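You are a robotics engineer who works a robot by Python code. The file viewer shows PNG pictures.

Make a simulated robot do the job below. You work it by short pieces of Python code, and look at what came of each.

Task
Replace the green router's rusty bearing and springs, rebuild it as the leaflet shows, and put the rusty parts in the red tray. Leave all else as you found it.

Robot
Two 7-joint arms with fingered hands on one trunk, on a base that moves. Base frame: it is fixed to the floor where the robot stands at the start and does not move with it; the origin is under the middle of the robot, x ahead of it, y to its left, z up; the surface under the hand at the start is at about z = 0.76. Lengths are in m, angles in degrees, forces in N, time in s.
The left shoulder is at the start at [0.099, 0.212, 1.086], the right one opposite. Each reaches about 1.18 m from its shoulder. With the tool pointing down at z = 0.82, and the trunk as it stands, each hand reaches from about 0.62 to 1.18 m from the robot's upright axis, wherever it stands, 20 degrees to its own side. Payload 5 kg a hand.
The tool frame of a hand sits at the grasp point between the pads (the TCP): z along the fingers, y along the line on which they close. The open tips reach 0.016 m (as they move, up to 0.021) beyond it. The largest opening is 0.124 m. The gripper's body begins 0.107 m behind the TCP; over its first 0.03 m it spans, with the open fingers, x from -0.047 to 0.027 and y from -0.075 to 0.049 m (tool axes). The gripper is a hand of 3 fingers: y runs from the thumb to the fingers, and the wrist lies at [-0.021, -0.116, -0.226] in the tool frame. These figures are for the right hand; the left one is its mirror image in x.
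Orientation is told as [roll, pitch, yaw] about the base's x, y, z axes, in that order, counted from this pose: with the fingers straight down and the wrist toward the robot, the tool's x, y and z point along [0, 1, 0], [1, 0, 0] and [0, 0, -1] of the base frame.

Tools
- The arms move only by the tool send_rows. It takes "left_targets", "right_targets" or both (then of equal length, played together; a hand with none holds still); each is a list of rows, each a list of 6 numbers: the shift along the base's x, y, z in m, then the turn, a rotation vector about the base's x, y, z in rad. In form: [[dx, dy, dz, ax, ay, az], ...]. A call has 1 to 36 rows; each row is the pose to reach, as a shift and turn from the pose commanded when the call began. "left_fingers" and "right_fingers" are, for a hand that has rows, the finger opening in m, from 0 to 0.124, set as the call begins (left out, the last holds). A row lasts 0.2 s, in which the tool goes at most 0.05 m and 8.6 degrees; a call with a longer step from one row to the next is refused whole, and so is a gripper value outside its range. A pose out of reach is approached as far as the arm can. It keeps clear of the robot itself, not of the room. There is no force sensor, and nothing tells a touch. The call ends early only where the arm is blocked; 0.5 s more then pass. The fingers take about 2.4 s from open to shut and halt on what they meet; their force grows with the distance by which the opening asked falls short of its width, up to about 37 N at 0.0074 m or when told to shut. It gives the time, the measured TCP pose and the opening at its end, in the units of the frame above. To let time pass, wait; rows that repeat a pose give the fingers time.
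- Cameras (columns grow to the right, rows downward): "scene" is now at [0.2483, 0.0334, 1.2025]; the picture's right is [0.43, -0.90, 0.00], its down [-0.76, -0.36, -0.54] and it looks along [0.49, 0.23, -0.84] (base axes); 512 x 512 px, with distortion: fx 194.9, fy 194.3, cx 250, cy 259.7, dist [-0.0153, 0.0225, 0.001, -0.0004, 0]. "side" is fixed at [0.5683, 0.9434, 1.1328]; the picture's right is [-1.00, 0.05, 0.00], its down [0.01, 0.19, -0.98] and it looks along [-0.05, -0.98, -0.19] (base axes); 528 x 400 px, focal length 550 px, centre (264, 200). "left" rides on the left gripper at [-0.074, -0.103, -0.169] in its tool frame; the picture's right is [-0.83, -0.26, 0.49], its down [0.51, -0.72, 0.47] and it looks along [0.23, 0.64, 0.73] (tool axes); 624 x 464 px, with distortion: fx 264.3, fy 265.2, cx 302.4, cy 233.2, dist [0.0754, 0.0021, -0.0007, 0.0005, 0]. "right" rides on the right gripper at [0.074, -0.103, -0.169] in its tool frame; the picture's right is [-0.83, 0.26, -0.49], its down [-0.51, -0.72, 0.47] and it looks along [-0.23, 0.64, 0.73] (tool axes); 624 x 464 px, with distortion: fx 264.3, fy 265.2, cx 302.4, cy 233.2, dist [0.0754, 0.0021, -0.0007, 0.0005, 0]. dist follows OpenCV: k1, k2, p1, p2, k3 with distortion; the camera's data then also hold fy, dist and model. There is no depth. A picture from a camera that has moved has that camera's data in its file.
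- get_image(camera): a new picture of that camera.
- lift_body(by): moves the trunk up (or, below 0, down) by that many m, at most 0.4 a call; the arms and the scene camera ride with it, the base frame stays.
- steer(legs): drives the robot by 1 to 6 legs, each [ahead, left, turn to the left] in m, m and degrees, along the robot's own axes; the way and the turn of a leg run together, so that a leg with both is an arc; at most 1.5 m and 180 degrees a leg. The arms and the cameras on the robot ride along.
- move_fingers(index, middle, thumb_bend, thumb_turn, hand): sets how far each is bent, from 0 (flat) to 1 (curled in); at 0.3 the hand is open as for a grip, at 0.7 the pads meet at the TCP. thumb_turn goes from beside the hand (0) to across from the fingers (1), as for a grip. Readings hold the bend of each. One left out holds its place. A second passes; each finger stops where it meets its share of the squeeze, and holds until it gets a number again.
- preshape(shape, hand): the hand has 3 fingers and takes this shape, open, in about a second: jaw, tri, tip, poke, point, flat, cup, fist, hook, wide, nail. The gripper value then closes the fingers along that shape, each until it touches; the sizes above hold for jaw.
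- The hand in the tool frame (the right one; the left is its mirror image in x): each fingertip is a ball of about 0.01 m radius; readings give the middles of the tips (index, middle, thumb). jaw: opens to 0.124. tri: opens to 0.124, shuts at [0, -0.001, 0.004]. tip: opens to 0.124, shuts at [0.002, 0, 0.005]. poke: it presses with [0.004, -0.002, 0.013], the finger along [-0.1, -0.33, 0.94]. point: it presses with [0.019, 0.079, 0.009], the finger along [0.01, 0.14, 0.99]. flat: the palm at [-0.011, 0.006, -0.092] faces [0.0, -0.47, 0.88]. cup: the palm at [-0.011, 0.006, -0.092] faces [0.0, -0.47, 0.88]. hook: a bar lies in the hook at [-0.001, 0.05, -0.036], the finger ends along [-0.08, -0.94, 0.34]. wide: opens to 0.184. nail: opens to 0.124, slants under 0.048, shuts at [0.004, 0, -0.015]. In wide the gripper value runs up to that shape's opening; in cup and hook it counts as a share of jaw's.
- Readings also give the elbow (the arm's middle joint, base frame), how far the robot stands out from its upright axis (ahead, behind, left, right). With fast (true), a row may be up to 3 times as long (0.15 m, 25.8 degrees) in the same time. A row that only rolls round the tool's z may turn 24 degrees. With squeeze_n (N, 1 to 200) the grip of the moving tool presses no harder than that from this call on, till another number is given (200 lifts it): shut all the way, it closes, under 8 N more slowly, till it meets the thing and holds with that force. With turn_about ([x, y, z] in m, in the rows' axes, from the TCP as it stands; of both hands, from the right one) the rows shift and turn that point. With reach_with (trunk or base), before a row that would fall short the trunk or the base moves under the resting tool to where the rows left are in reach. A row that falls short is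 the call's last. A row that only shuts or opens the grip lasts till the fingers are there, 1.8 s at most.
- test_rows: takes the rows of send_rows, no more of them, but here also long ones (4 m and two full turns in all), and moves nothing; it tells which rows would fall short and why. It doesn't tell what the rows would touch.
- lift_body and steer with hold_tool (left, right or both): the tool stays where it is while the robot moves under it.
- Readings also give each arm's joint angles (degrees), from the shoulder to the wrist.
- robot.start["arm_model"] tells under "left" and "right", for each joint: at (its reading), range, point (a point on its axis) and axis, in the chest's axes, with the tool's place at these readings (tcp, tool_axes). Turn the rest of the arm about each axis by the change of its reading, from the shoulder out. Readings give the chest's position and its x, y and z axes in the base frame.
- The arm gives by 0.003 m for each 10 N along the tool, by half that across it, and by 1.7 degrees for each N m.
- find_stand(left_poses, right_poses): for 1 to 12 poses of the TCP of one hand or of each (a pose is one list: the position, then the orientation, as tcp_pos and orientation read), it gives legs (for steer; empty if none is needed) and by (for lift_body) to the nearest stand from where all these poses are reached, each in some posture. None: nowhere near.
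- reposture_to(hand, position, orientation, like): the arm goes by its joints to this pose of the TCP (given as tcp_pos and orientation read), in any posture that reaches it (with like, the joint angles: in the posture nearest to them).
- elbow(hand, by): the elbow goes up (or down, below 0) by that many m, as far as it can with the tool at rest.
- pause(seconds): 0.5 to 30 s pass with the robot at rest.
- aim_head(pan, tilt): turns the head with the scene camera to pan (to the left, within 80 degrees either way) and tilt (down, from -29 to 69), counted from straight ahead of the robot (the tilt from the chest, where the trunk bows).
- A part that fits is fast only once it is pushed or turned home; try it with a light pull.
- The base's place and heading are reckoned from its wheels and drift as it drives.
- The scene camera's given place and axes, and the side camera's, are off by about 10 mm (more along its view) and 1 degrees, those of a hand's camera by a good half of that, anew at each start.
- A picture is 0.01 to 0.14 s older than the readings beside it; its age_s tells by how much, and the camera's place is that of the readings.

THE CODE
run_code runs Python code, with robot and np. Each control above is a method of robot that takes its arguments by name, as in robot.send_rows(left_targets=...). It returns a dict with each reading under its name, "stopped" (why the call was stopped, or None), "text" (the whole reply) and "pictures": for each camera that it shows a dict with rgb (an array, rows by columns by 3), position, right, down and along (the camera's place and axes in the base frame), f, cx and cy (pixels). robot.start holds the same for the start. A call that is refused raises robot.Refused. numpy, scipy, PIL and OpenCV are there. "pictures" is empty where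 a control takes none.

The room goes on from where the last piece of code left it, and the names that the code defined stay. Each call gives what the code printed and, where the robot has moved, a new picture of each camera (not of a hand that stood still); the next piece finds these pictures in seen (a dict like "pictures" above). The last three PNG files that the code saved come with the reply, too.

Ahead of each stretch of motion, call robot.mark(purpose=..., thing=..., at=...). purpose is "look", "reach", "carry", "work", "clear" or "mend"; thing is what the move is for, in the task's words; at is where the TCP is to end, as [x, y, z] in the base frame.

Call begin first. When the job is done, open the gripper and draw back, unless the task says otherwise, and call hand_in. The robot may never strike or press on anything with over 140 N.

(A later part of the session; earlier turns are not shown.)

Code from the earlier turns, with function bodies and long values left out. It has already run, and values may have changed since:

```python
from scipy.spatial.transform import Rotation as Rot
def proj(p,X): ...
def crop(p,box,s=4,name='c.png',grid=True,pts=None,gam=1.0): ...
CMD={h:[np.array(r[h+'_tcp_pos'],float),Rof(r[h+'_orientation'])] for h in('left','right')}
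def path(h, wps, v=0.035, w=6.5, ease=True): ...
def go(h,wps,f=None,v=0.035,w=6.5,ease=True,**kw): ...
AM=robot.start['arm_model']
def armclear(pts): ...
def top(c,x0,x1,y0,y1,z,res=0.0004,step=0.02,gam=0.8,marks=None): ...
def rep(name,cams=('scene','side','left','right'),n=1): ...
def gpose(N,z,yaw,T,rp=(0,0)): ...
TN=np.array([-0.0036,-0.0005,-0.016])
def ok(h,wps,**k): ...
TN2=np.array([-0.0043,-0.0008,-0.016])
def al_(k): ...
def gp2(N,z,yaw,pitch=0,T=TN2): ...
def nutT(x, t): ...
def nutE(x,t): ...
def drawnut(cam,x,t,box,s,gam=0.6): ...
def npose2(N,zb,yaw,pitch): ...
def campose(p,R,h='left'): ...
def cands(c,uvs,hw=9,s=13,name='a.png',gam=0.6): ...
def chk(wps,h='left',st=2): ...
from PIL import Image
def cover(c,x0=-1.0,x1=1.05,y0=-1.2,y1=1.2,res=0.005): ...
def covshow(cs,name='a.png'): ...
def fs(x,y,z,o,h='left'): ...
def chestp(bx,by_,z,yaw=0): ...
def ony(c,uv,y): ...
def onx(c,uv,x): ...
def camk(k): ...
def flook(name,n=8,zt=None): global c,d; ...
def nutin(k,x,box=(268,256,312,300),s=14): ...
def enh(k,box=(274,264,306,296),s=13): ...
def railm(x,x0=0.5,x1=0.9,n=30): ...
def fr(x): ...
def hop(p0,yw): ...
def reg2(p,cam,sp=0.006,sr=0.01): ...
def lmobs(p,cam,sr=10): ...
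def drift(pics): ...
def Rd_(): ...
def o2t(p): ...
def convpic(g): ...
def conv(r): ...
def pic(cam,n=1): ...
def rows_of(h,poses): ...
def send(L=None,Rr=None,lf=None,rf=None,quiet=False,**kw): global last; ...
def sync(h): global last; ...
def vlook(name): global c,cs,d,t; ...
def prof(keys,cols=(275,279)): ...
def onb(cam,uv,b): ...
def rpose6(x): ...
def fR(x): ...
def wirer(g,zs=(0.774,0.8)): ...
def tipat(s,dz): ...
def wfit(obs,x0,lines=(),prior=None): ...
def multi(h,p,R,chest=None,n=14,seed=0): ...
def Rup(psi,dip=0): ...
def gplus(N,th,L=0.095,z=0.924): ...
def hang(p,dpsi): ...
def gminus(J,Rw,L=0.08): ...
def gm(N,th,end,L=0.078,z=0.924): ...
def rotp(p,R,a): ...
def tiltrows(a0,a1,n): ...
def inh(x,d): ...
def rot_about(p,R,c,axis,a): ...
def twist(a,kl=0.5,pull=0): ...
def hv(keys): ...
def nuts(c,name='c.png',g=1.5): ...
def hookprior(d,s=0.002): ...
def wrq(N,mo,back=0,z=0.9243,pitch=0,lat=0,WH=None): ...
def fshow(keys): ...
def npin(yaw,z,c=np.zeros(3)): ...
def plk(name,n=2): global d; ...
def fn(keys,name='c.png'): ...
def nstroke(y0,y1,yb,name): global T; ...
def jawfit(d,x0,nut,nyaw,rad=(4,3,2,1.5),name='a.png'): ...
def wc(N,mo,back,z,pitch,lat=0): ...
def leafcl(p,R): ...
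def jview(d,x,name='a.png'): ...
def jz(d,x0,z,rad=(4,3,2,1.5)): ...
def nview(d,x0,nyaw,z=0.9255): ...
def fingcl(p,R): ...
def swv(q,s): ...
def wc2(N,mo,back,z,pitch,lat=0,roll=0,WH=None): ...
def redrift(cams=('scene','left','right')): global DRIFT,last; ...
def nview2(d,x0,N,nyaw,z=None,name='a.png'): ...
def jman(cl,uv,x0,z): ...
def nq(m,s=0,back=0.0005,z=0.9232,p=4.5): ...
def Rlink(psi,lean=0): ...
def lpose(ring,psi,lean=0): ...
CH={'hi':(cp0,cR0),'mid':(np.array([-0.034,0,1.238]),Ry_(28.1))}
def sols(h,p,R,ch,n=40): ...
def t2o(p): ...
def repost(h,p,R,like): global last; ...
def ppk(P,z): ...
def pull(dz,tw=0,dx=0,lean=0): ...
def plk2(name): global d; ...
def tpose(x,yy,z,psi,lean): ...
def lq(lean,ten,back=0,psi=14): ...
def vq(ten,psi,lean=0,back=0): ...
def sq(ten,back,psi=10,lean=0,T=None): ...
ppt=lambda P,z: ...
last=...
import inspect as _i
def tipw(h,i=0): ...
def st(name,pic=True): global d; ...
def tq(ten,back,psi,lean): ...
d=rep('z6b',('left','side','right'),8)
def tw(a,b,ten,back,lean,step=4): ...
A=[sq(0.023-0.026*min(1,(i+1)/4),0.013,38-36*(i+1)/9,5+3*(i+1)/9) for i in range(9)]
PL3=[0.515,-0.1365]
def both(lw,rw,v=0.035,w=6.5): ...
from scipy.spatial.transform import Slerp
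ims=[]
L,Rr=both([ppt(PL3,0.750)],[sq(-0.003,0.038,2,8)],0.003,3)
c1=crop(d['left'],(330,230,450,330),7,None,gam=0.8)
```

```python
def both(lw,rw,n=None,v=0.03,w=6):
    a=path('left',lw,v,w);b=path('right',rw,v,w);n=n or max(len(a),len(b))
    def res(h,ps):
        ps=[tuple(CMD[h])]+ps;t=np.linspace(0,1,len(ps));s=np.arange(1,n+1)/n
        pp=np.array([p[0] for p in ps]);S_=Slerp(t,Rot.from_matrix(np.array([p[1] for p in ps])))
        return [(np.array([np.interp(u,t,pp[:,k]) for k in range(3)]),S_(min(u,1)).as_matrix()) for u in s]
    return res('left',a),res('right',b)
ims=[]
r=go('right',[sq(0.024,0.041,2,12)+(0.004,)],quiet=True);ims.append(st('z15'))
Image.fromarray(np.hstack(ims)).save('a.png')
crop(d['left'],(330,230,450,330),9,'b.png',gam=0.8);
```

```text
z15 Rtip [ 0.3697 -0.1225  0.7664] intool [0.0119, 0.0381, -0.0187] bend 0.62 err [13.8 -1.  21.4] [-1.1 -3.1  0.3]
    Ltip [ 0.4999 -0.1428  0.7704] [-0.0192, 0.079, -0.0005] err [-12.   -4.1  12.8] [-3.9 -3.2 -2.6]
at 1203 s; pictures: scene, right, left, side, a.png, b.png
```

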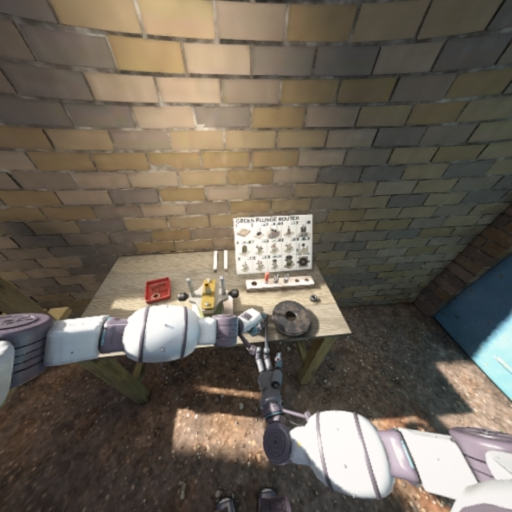

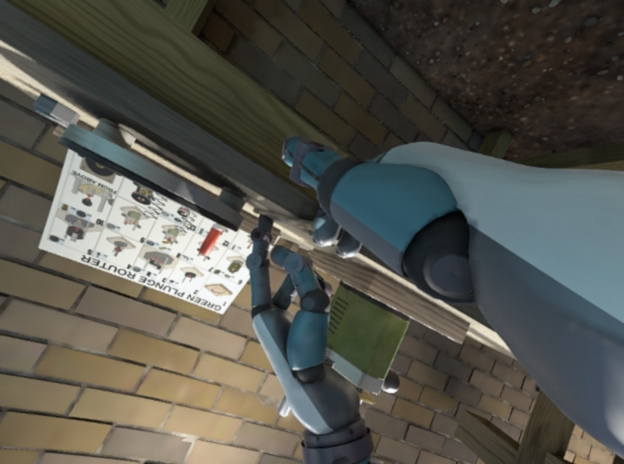

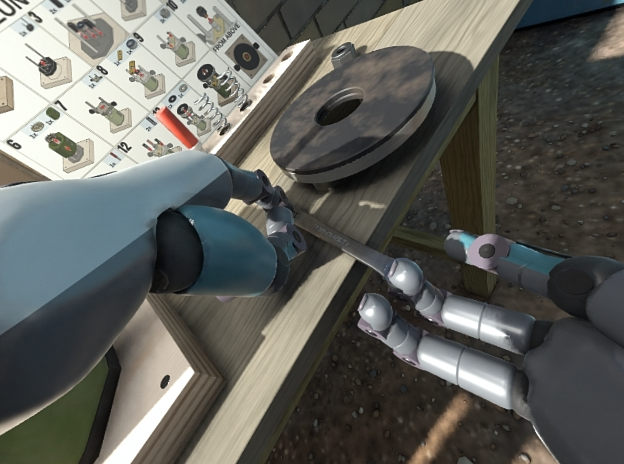

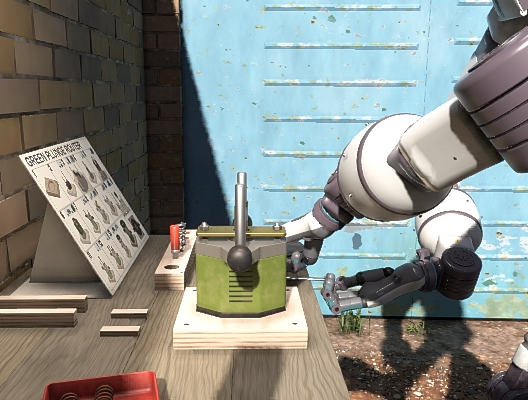

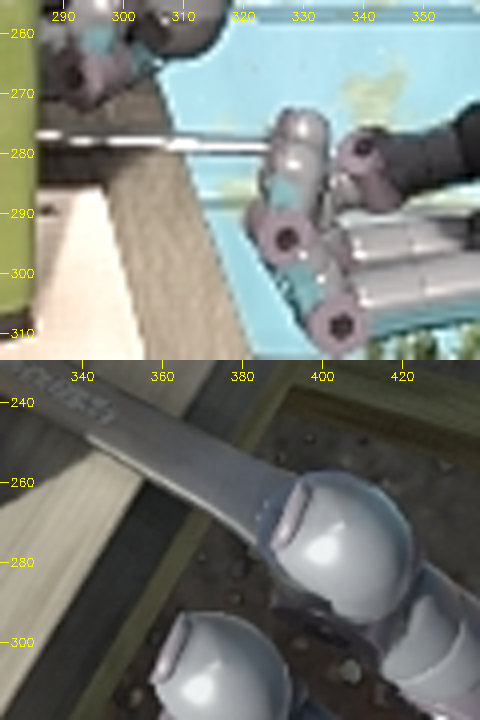

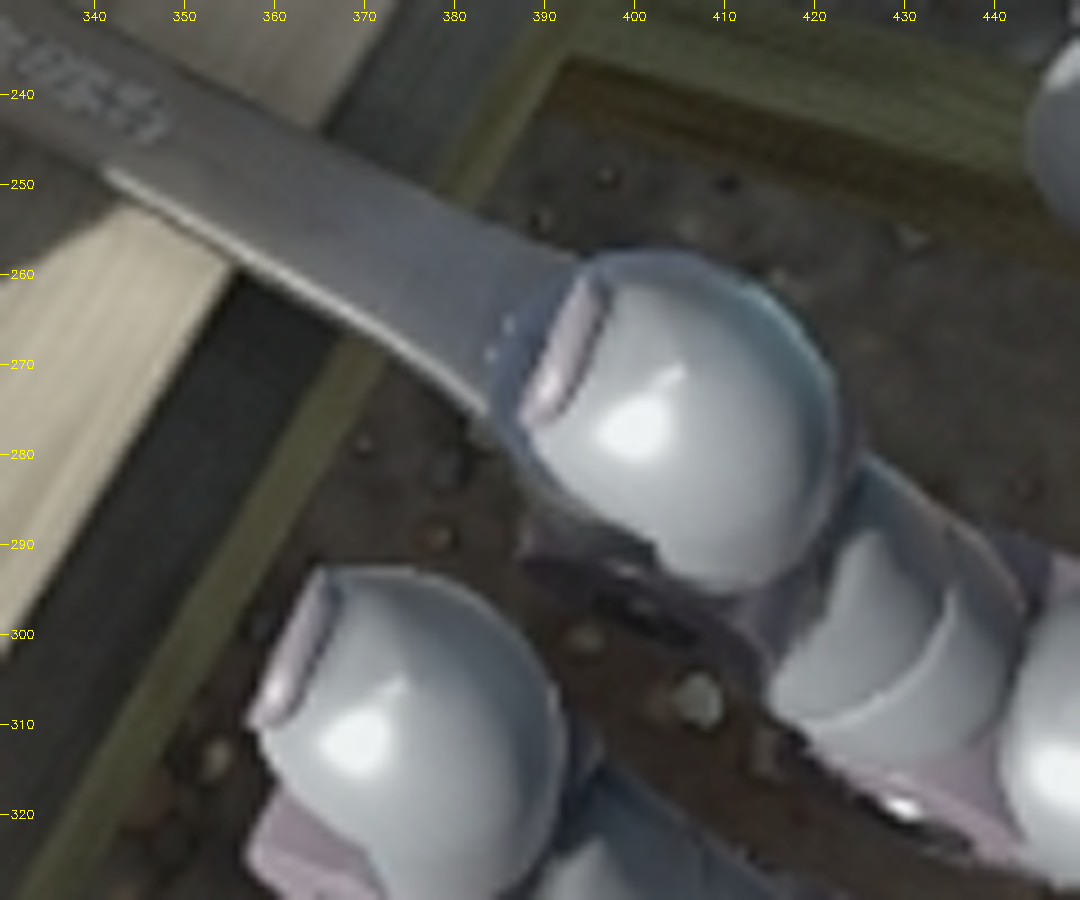

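```python
ims=[]
A=tw(2,24,0.024,0.041,12);B=tw(24,-20,0.024,0.041,12)
print(ok('right',A+B))
r=send(Rr=A,quiet=True);ims.append(st('z16'));c1=crop(d['left'],(340,235,450,325),7,None,gam=0.8)
if tipw('right')[2]>0.755:
    r=send(Rr=B,quiet=True);ims.append(st('z17'))
Image.fromarray(np.hstack(ims)).save('a.png')
Image.fromarray(np.hstack([c1,crop(d['left'],(340,235,450,325),7,None,gam=0.8)])).save('b.png')
```

```text
True
z16 Rtip [ 0.3692 -0.1234  0.7665] intool [0.0128, 0.0394, -0.0203] bend 0.6 err [13.2 -1.1 23.3] [-1.1 -3.5 -1.5]
    Ltip [ 0.4993 -0.1425  0.7711] [-0.0195, 0.0762, 0.0] err [-10.4  -5.4  14.2] [-3.9 -3.2 -2.4]
z17 Rtip [ 0.3705 -0.1194  0.7653] intool [0.0101, 0.041, -0.0193] bend 0.6 err [12.7  0.3 23.1] [-0.4 -3.5  1.4]
    Ltip [ 0.501  -0.1457  0.7699] [-0.0187, 0.0787, 0.0003] err [-10.5  -7.1  13.5] [-3.8 -2.9 -3.1]
at 1208 s; pictures: scene, right, side, a.png, b.png
```

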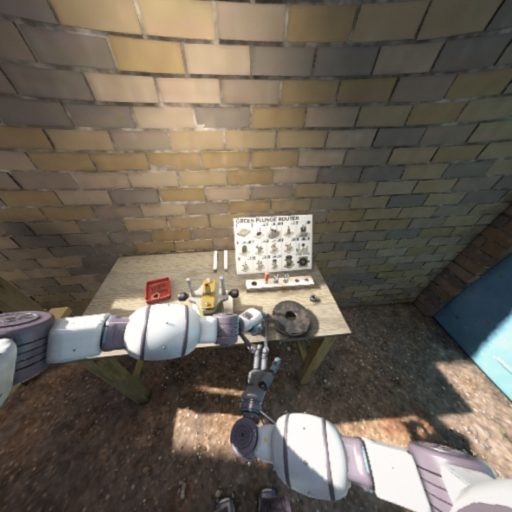

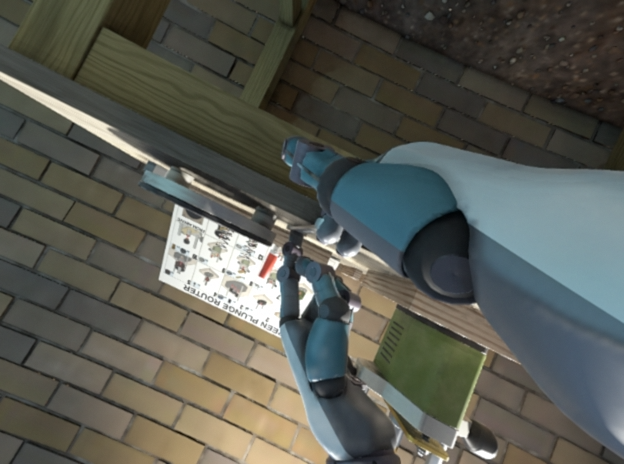

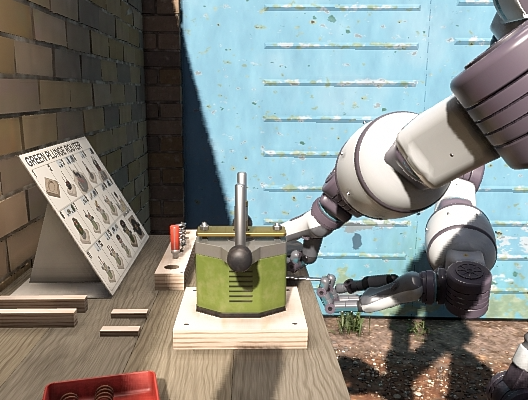

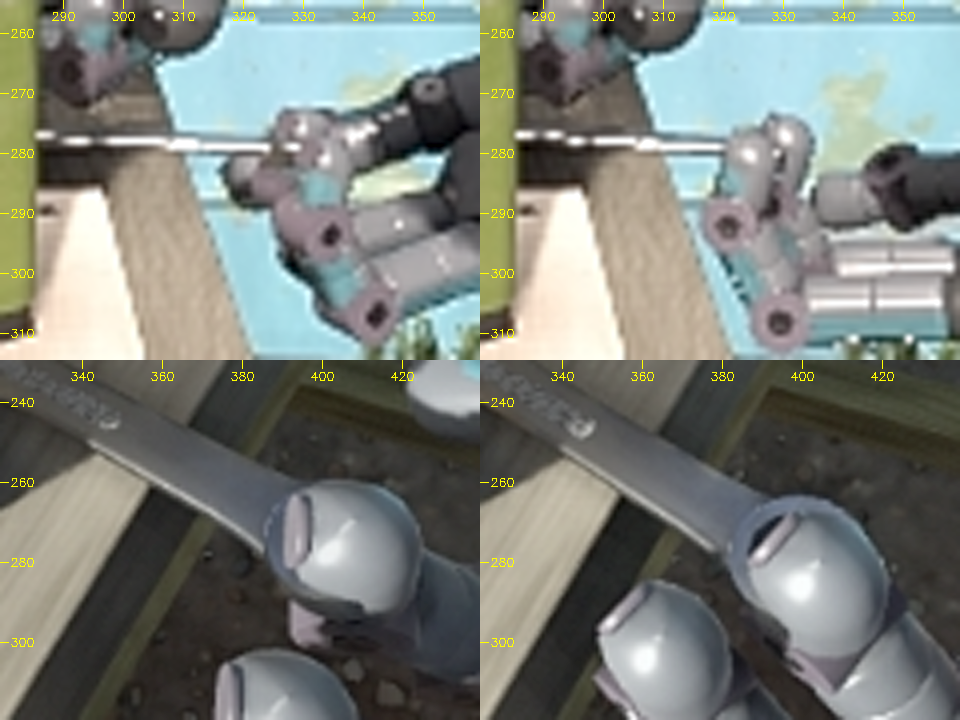

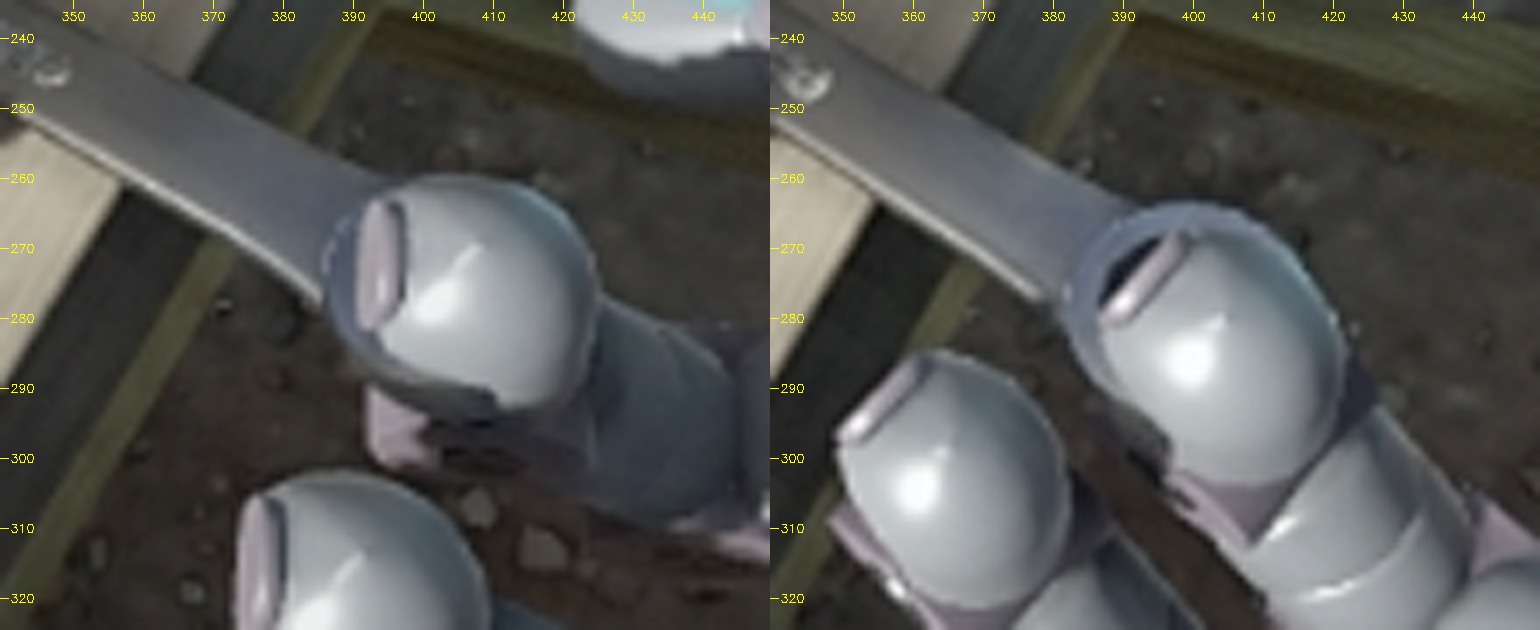

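```python
d=rep('z17b',('left','side','right'),6)
tl=d['leftt'][0]+d['leftt'][1]@np.array(last['left_fingertips'][0]);print(tl)
A=crop(d['leftc'],(255,180,345,260),10,None,gam=0.6,pts=[proj(d['leftc'],tl),proj(d['leftc'],np.r_[tl[:2],0.764])])
B=crop(d['rightc'],(270,205,345,265),12,None,gam=0.6,pts=[proj(d['rightc'],tl)])
Image.fromarray(A).save('a.png');Image.fromarray(B).save('b.png')
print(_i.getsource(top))
im=top(d['leftc'],0.34,0.56,-0.19,-0.07,0.7645,res=0.0002,step=0.02,marks=[tl])
```

```text
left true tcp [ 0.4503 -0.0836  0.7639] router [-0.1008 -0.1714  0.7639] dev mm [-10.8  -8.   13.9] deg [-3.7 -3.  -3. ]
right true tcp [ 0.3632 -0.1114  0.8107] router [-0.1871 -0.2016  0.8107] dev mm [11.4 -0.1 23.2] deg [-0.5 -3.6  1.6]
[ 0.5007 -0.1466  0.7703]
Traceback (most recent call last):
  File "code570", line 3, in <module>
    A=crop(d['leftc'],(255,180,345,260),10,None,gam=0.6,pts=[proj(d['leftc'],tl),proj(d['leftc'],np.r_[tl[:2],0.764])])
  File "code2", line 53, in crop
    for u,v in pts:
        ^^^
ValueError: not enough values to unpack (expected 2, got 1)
at 1208 s; pictures: none, as the robot has not moved
```

```python
A=crop(d['leftc'],(255,180,345,260),10,None,gam=0.6,pts=proj(d['leftc'],np.array([tl,np.r_[tl[:2],0.764]])))
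B=crop(d['rightc'],(270,205,345,265),12,None,gam=0.6,pts=proj(d['rightc'],tl))
Image.fromarray(A).save('a.png');Image.fromarray(B).save('b.png')
im=top(d['leftc'],0.34,0.56,-0.19,-0.07,0.7645,res=0.0002,step=0.02,marks=[tl])
```

```text
at 1208 s; pictures: a.png, b.png
```

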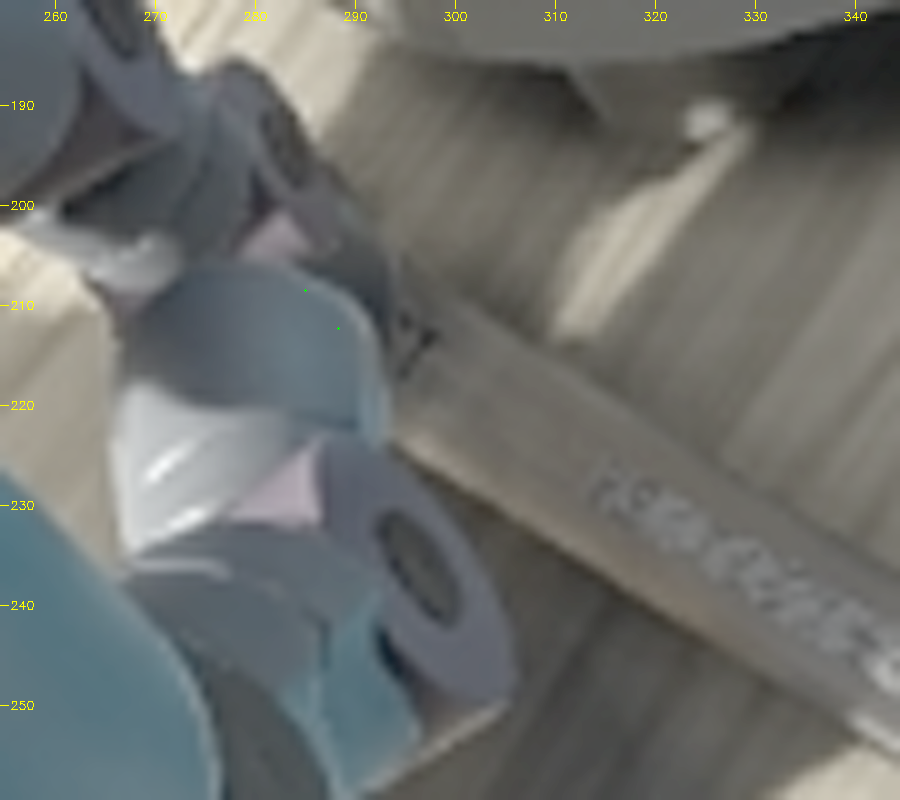

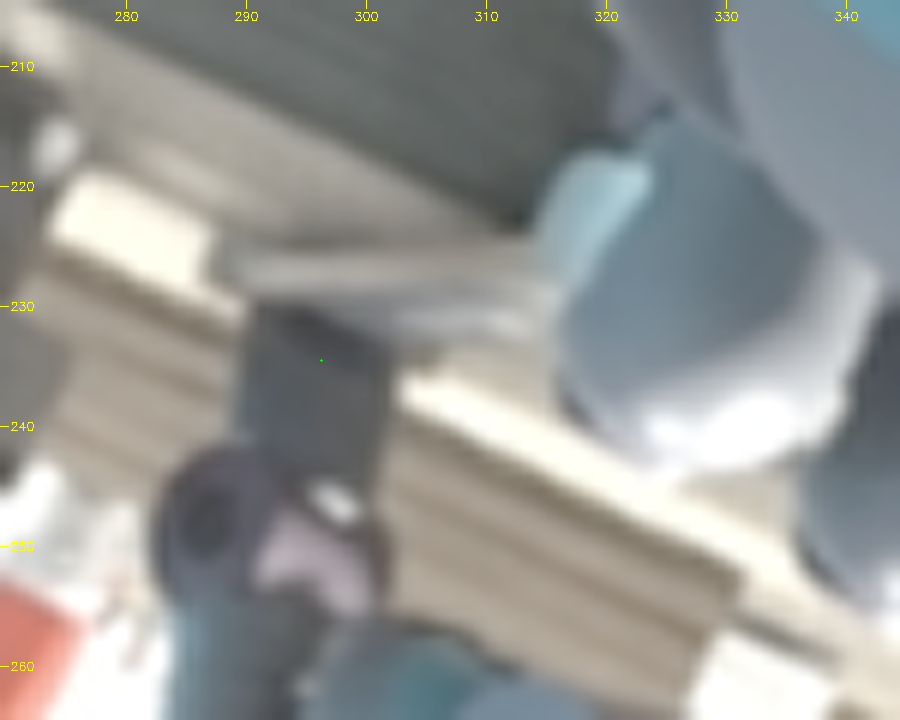

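```python
ims=[]
A=[sq(0.024+0.001*(i+1),0.041,-20+4.5*(i+1),12) for i in range(4)];B=tw(-2,-24,0.028,0.041,12)
print(ok('right',A+B))
r=send(Rr=A,quiet=True);ims.append(st('z18'));c1=crop(d['left'],(340,235,450,325),7,None,gam=0.8)
if tipw('right')[2]>0.755:
    r=send(Rr=B,quiet=True);ims.append(st('z19'))
Image.fromarray(np.hstack(ims)).save('a.png')
Image.fromarray(np.hstack([c1,crop(d['left'],(340,235,450,325),7,None,gam=0.8)])).save('b.png')
```

```text
True
z18 Rtip [ 0.3702 -0.1238  0.7618] intool [0.0158, 0.0401, -0.0197] bend 0.61 err [12.9  1.2 23.1] [-0.7 -4.4  0.1]
    Ltip [ 0.5008 -0.1386  0.773 ] [-0.0153, 0.0765, -0.0004] err [-11.5  -4.5  15.9] [-3.8 -3.2 -2.6]
z19 Rtip [ 0.3689 -0.1213  0.7592] intool [0.0105, 0.0418, -0.0202] bend 0.59 err [11.1 -0.9 22.1] [-0.8 -4.1  0.7]
    Ltip [ 0.5007 -0.1418  0.7708] [-0.0196, 0.0766, -0.0003] err [-9.3 -4.4 13.8] [-3.7 -3.1 -2.4]
at 1211 s; pictures: scene, right, side, a.png, b.png
```

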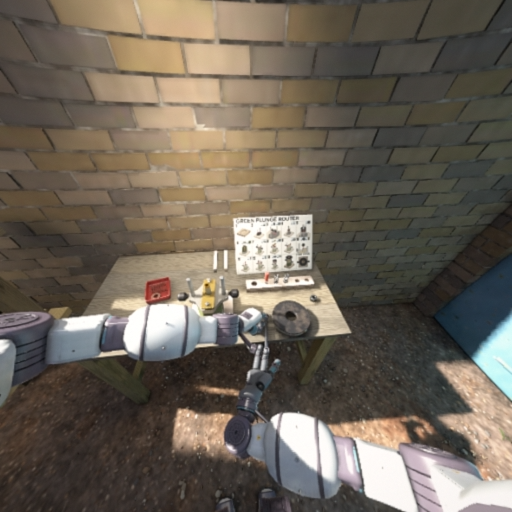

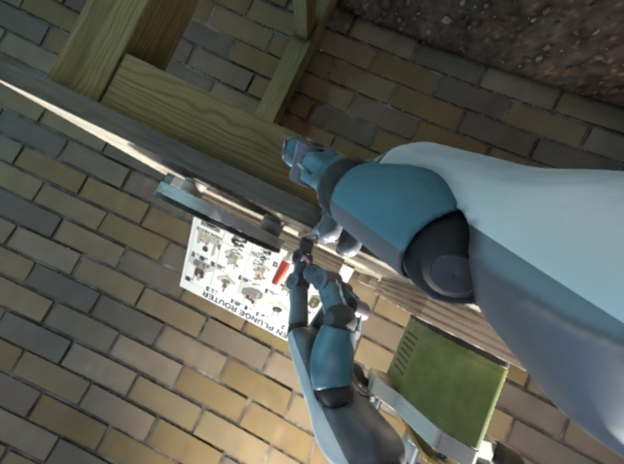

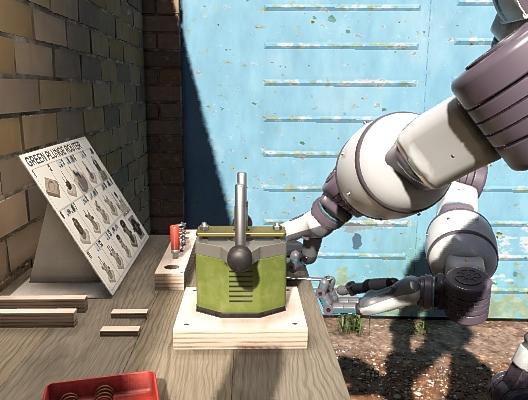

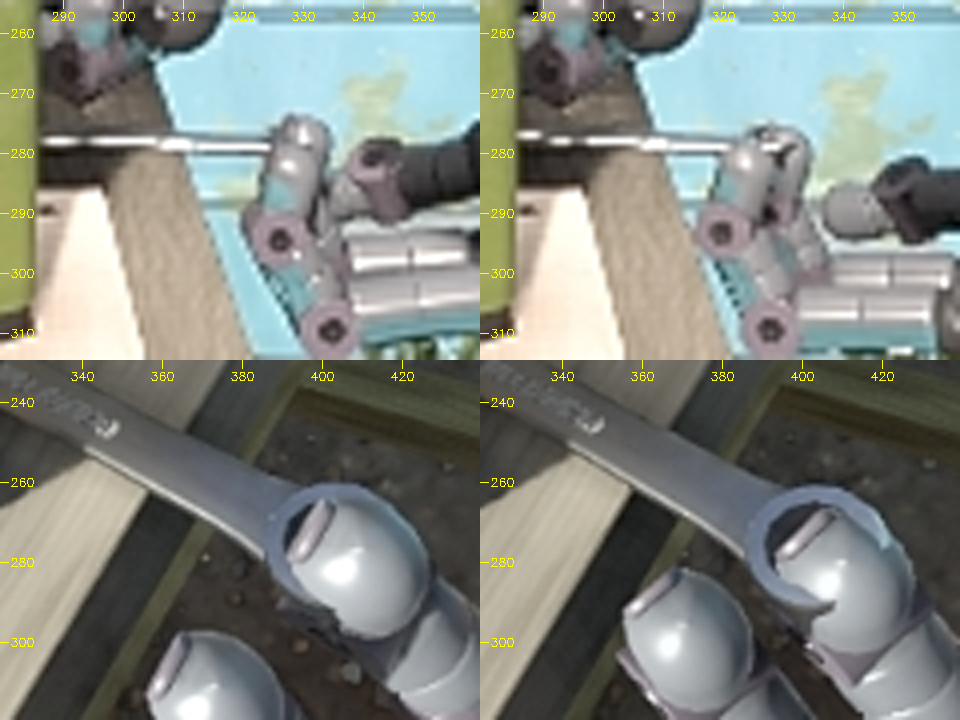

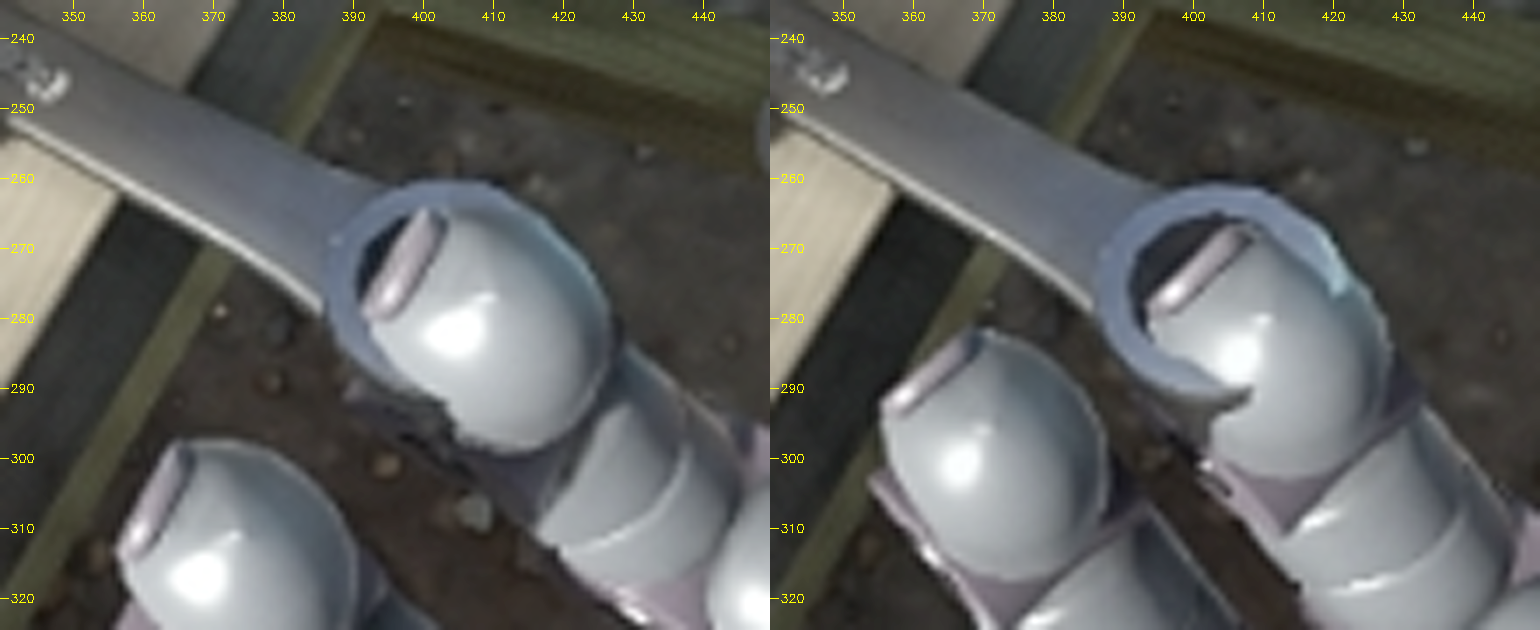

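```python
ims=[]
A=[sq(0.028,0.041-0.0016*(i+1),-24+4.5*(i+1),12) for i in range(5)]
Lr=[ppt([0.515-0.001*(i+1),-0.1365],0.750) for i in range(5)]
r=send(Lr,A,quiet=True);ims.append(st('z20'));c1=crop(d['left'],(340,235,450,325),7,None,gam=0.8)
Image.fromarray(np.hstack(ims)).save('a.png')
Image.fromarray(c1).save('b.png')
```

```text
z20 Rtip [ 0.3691 -0.125   0.7583] intool [0.0157, 0.0396, -0.0198] bend 0.61 err [ 5.6  0.2 19.4] [-0.8 -2.9 -1. ]
    Ltip [ 0.5015 -0.1415  0.771 ] [-0.0169, 0.0785, -0.0006] err [-7.1 -5.5 13.5] [-3.7 -3.2 -1.9]
at 1212 s; pictures: scene, right, left, side, a.png, b.png
```

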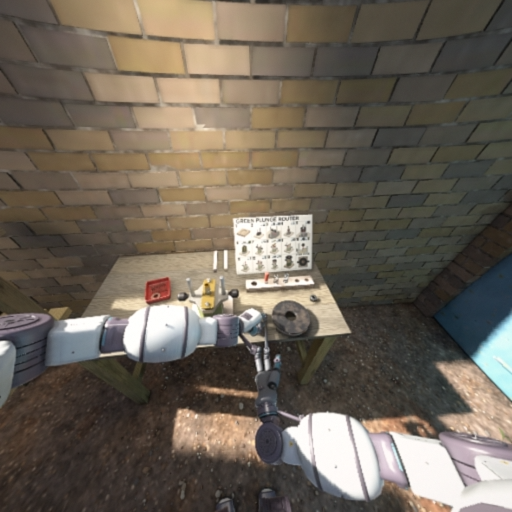

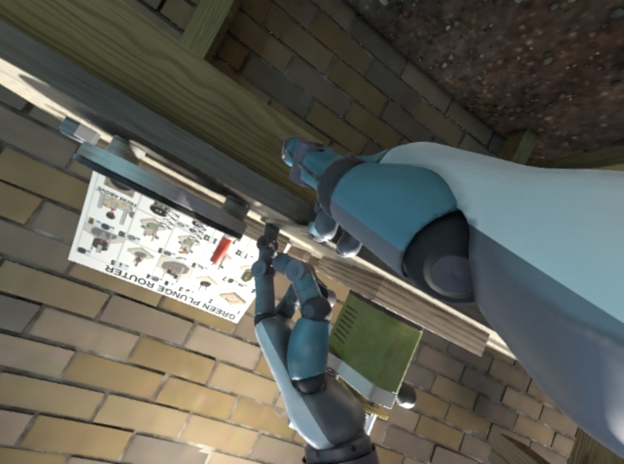

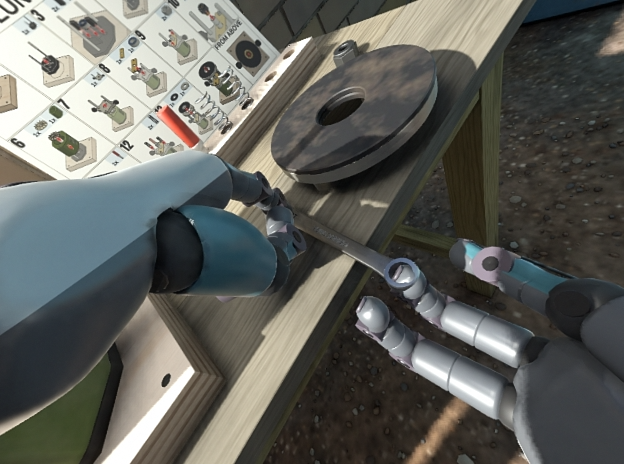

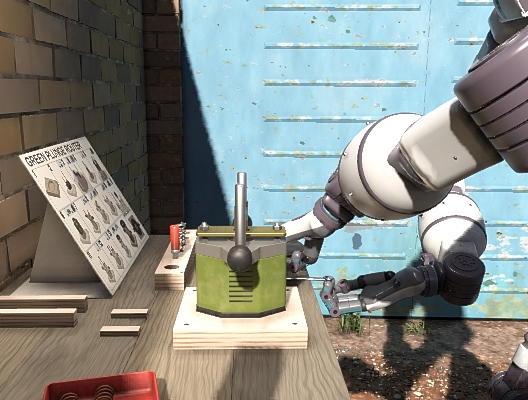

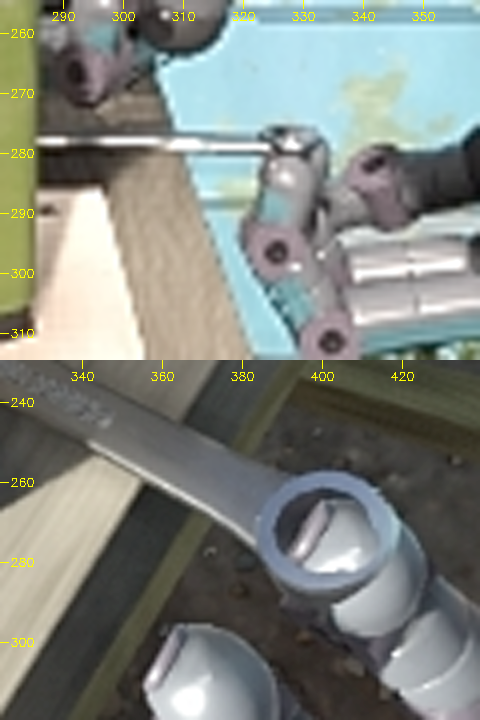

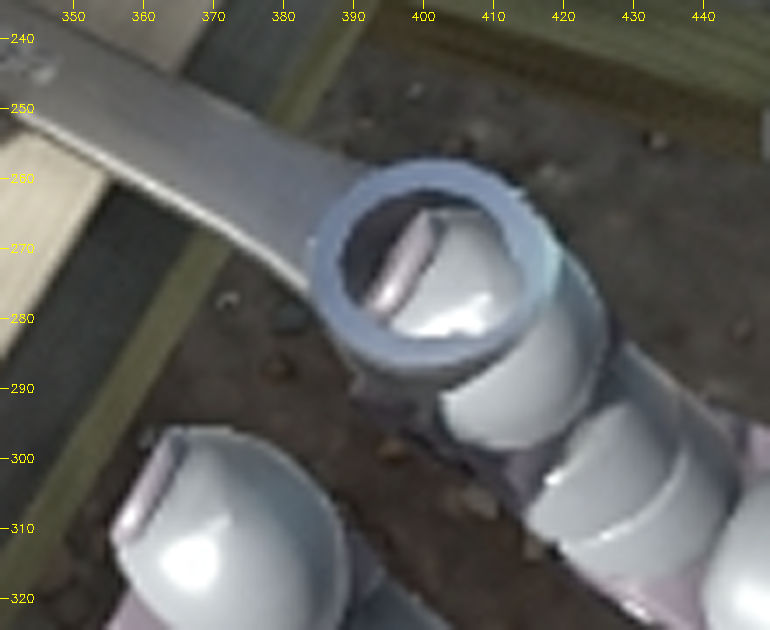

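```python
ims=[]
A=[sq(0.028+0.0014*(i+1),0.033,-1.5-4*(i+1),12) for i in range(5)]
r=send(Rr=A,quiet=True);ims.append(st('z21'));c1=crop(d['left'],(340,235,450,325),7,None,gam=0.8)
Image.fromarray(np.hstack(ims)).save('a.png')
Image.fromarray(c1).save('b.png')
```

```text
z21 Rtip [ 0.3621 -0.1212  0.7294] intool [0.0123, 0.0415, -0.0198] bend 0.58 err [-0.   0.1 -0.6] [ 0.1 -0.2  0. ]
    Ltip [ 0.5196 -0.1431  0.7706] [-0.0185, 0.084, -0.0028] err [ 5.4 -4.5 11.8] [-2.9 -2.7  0.1]
at 1215 s; pictures: scene, right, left, side, a.png, b.png
```

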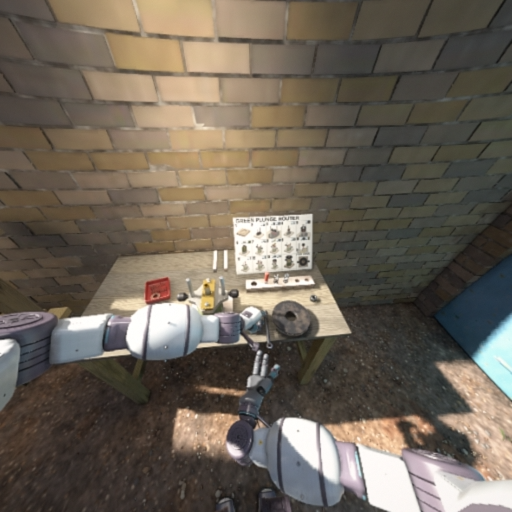

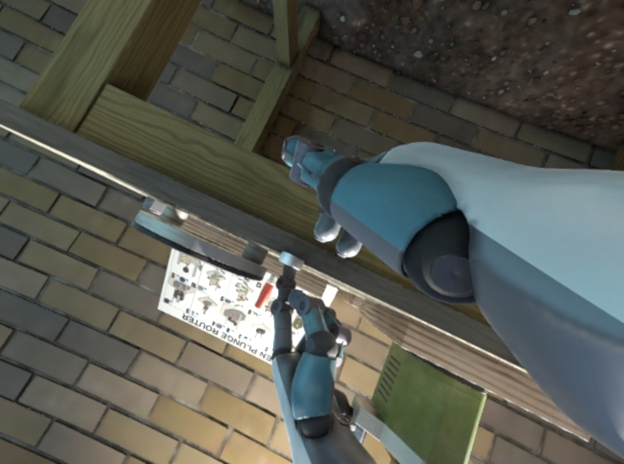

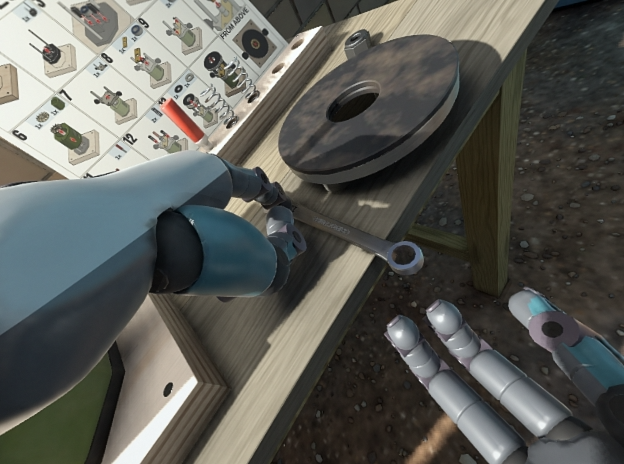

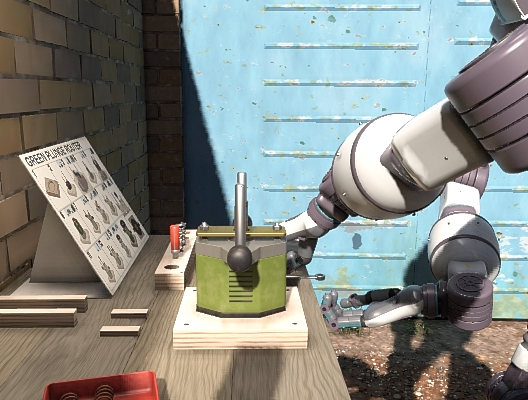

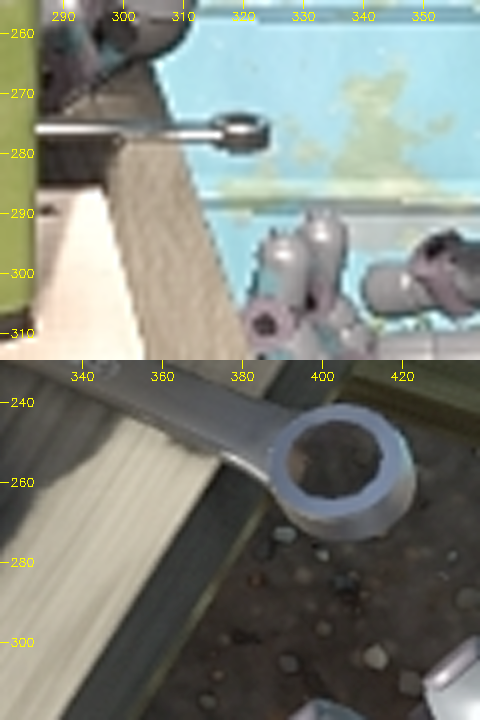

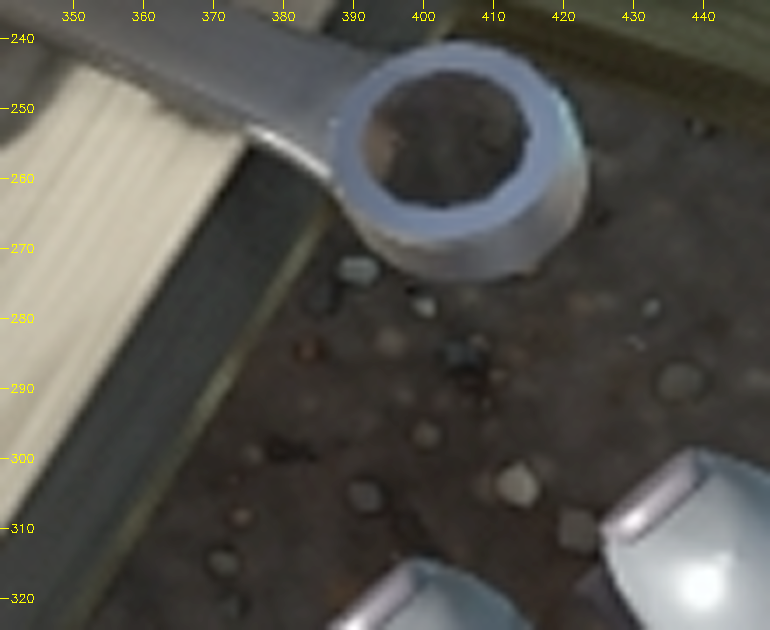

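```python
robot.mark(purpose='clear',thing='wrench',at=list(ppt([0.505,-0.135],0.83)[0]))
lw=[ppt([0.513,-0.139],0.770)+(0.008,),ppt([0.513,-0.139],0.785)+(0.01,),ppt([0.505,-0.135],0.83)+(0.03,)]
rw=[sq(0.035,0.06,-10,5)+(0.015,),sq(0.0,0.085,0,0)+(0.02,)]
L,Rr=both(lw,rw)
print(ok('left',L),ok('right',Rr),len(L))
r=send(L,Rr)
d=rep('z22',('left','side','right','scene'),4)
Image.fromarray(top(d['leftc'],0.36,0.60,-0.24,-0.06,0.7655,res=0.0002,step=0.02)).save('a.png')
```

```text
True True 8
t 1217.5 stopped None
left [0.4497, -0.0753, 0.8319] [0.0, -0.1, -34.92] w 0.1191 err mm [-1.5 -1.2  1.9] deg [-0.1 -0.1  0.1] 
   tips [[-0.0188, 0.0775, 0.0002], [0.0135, -0.0076, -0.0704], [-0.0233, 0.0368, -0.0314]] q [76.3, 30.9, -102.6, 112.2, 25.4, -56.3, 66.6]
right [0.3136, -0.1132, 0.8126] [-166.5, 69.5, 14.28] w 0.0401 err mm [-0.5 -1.1  1.3] deg [ 0.1 -0.1 -0.1] 
   tips [[0.0123, 0.0415, -0.0198], [-0.0145, 0.0474, -0.0127], [0.0624, 0.0591, -0.0517]] q [18.5, 43.2, -82.2, 116.4, -62.6, -74.4, -73.6]
left true tcp [ 0.4498 -0.0759  0.8306] router [-0.1015 -0.1637  0.8306] dev mm [-1.4 -1.7  0.6] deg [-0.1 -0.3  0.1]
right true tcp [ 0.3138 -0.1131  0.812 ] router [-0.2364 -0.2046  0.812 ] dev mm [-0.3 -1.   0.7] deg [-0.  -0.1  0.1]
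at 1218 s; pictures: scene, right, left, side, a.png
```

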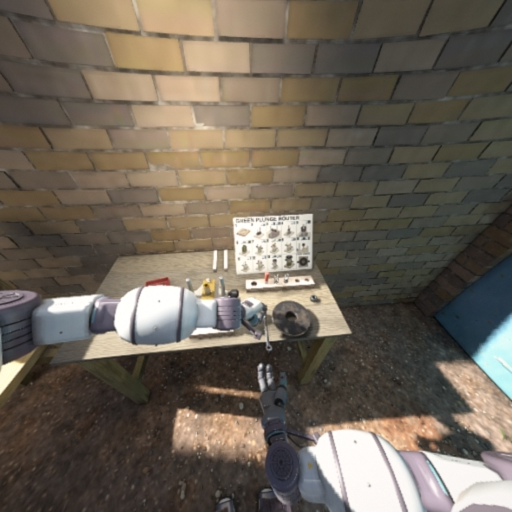

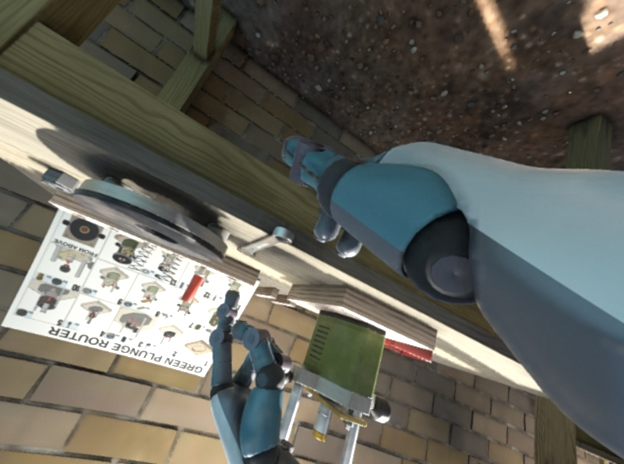

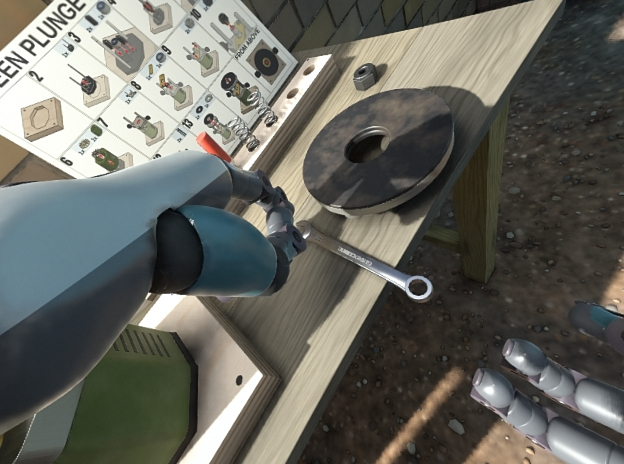

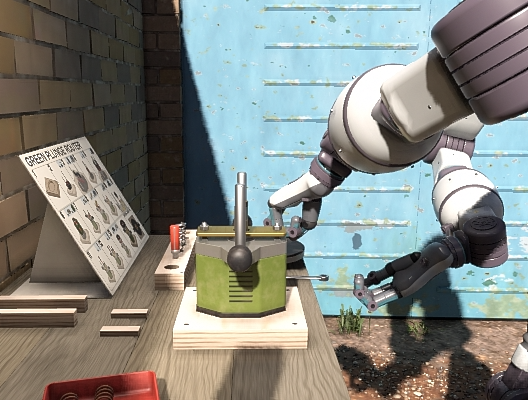

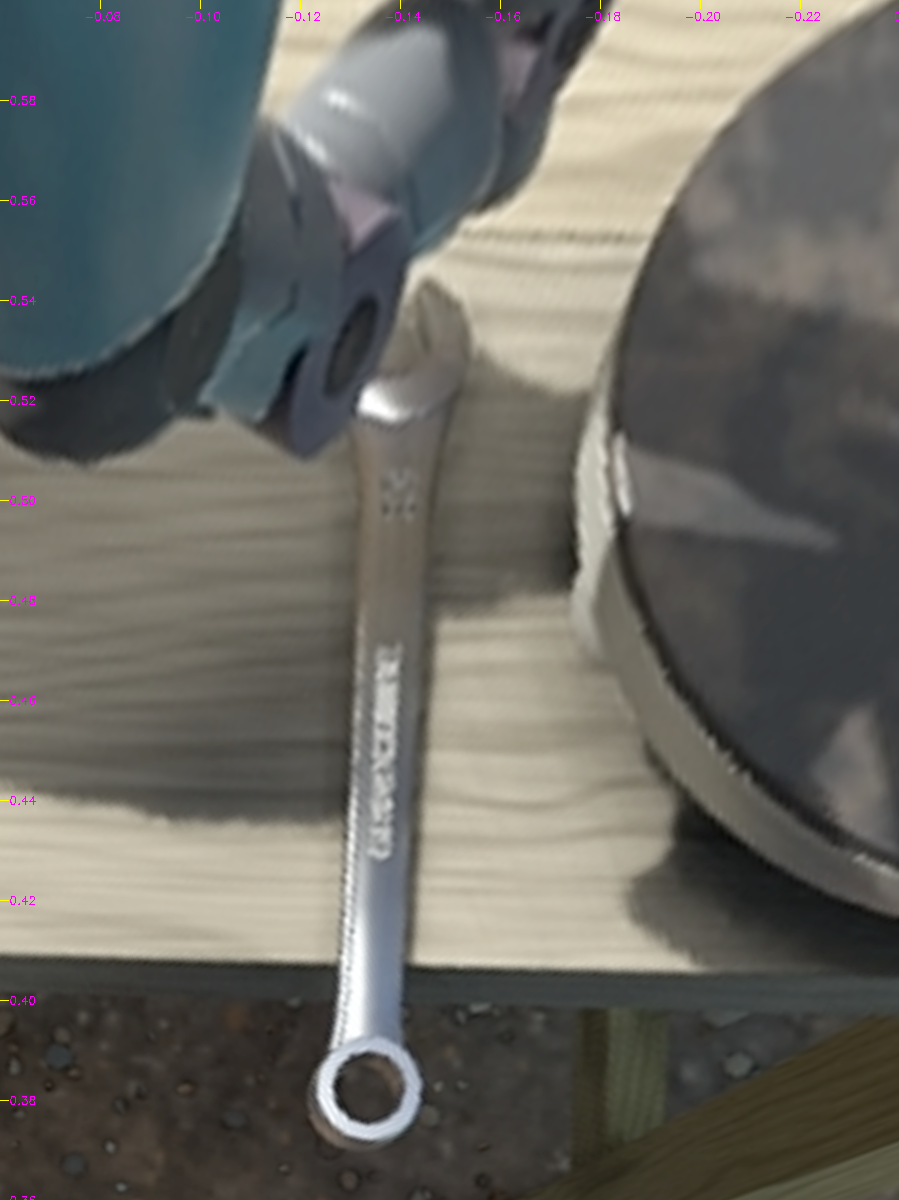

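```python
print(TN,TN2,CH.keys(),CH['hi'])
print(AM['left']['range'])
chn=(np.array(last['chest position']),np.array(last['chest axes']).T)
for yaw in (20,40,60,75,87):
    p,R=gpose([0.455,-0.10],0.7709,yaw,TN)
    S_=sols('left',p,R,CH['hi'],25)
    print(yaw,[(s[0].round(0).tolist(),round(s[1],0),np.round(armclear(s[2]),3).tolist()) for s in S_[:2]])
```

```text
[-0.0036 -0.0005 -0.016 ] [-0.0043 -0.0008 -0.016 ] dict_keys(['hi', 'mid', 'low']) (array([-0.0912,  0.0005,  1.368 ]), array([[ 0.9822, -0.01  ,  0.1879],
       [ 0.0099,  1.    ,  0.0018],
       [-0.1879,  0.    ,  0.9822]]))
[[-66.0, 170.0], [-23.0, 147.0], [-147.0, 147.0], [2.0, 144.0], [-164.0, 164.0], [-115.0, 115.0], [-172.0, 172.0]]
20 [([70.0, 15.0, -104.0, 99.0, 22.0, -91.0, 117.0], np.float64(24.0), [0.102, 0.229]), ([86.0, 8.0, -124.0, 99.0, -145.0, 82.0, -47.0], np.float64(19.0), [0.111, 0.224])]
40 [([20.0, -6.0, -42.0, 94.0, -35.0, -97.0, 75.0], np.float64(17.0), [0.17, 0.345]), ([92.0, -2.0, -132.0, 94.0, -126.0, 82.0, -27.0], np.float64(15.0), [0.122, 0.22])]
60 [([82.0, 2.0, -118.0, 88.0, -125.0, 97.0, -22.0], np.float64(18.0), [0.105, 0.187]), ([19.0, -15.0, -35.0, 88.0, -46.0, -103.0, 86.0], np.float64(8.0), [0.164, 0.357])]
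75 [([83.0, -1.0, -119.0, 83.0, -114.0, 97.0, -12.0], np.float64(18.0), [0.101, 0.182]), ([21.0, -19.0, -32.0, 82.0, -48.0, -110.0, 98.0], np.float64(4.0), [0.155, 0.347])]
87 [([83.0, -2.0, -118.0, 78.0, -107.0, 98.0, -4.0], np.float64(17.0), [0.095, 0.179]), ([73.0, 2.0, -104.0, 78.0, 58.0, -108.0, 171.0], np.float64(1.0), [0.088, 0.175])]
at 1218 s; pictures: none, as the robot has not moved
```

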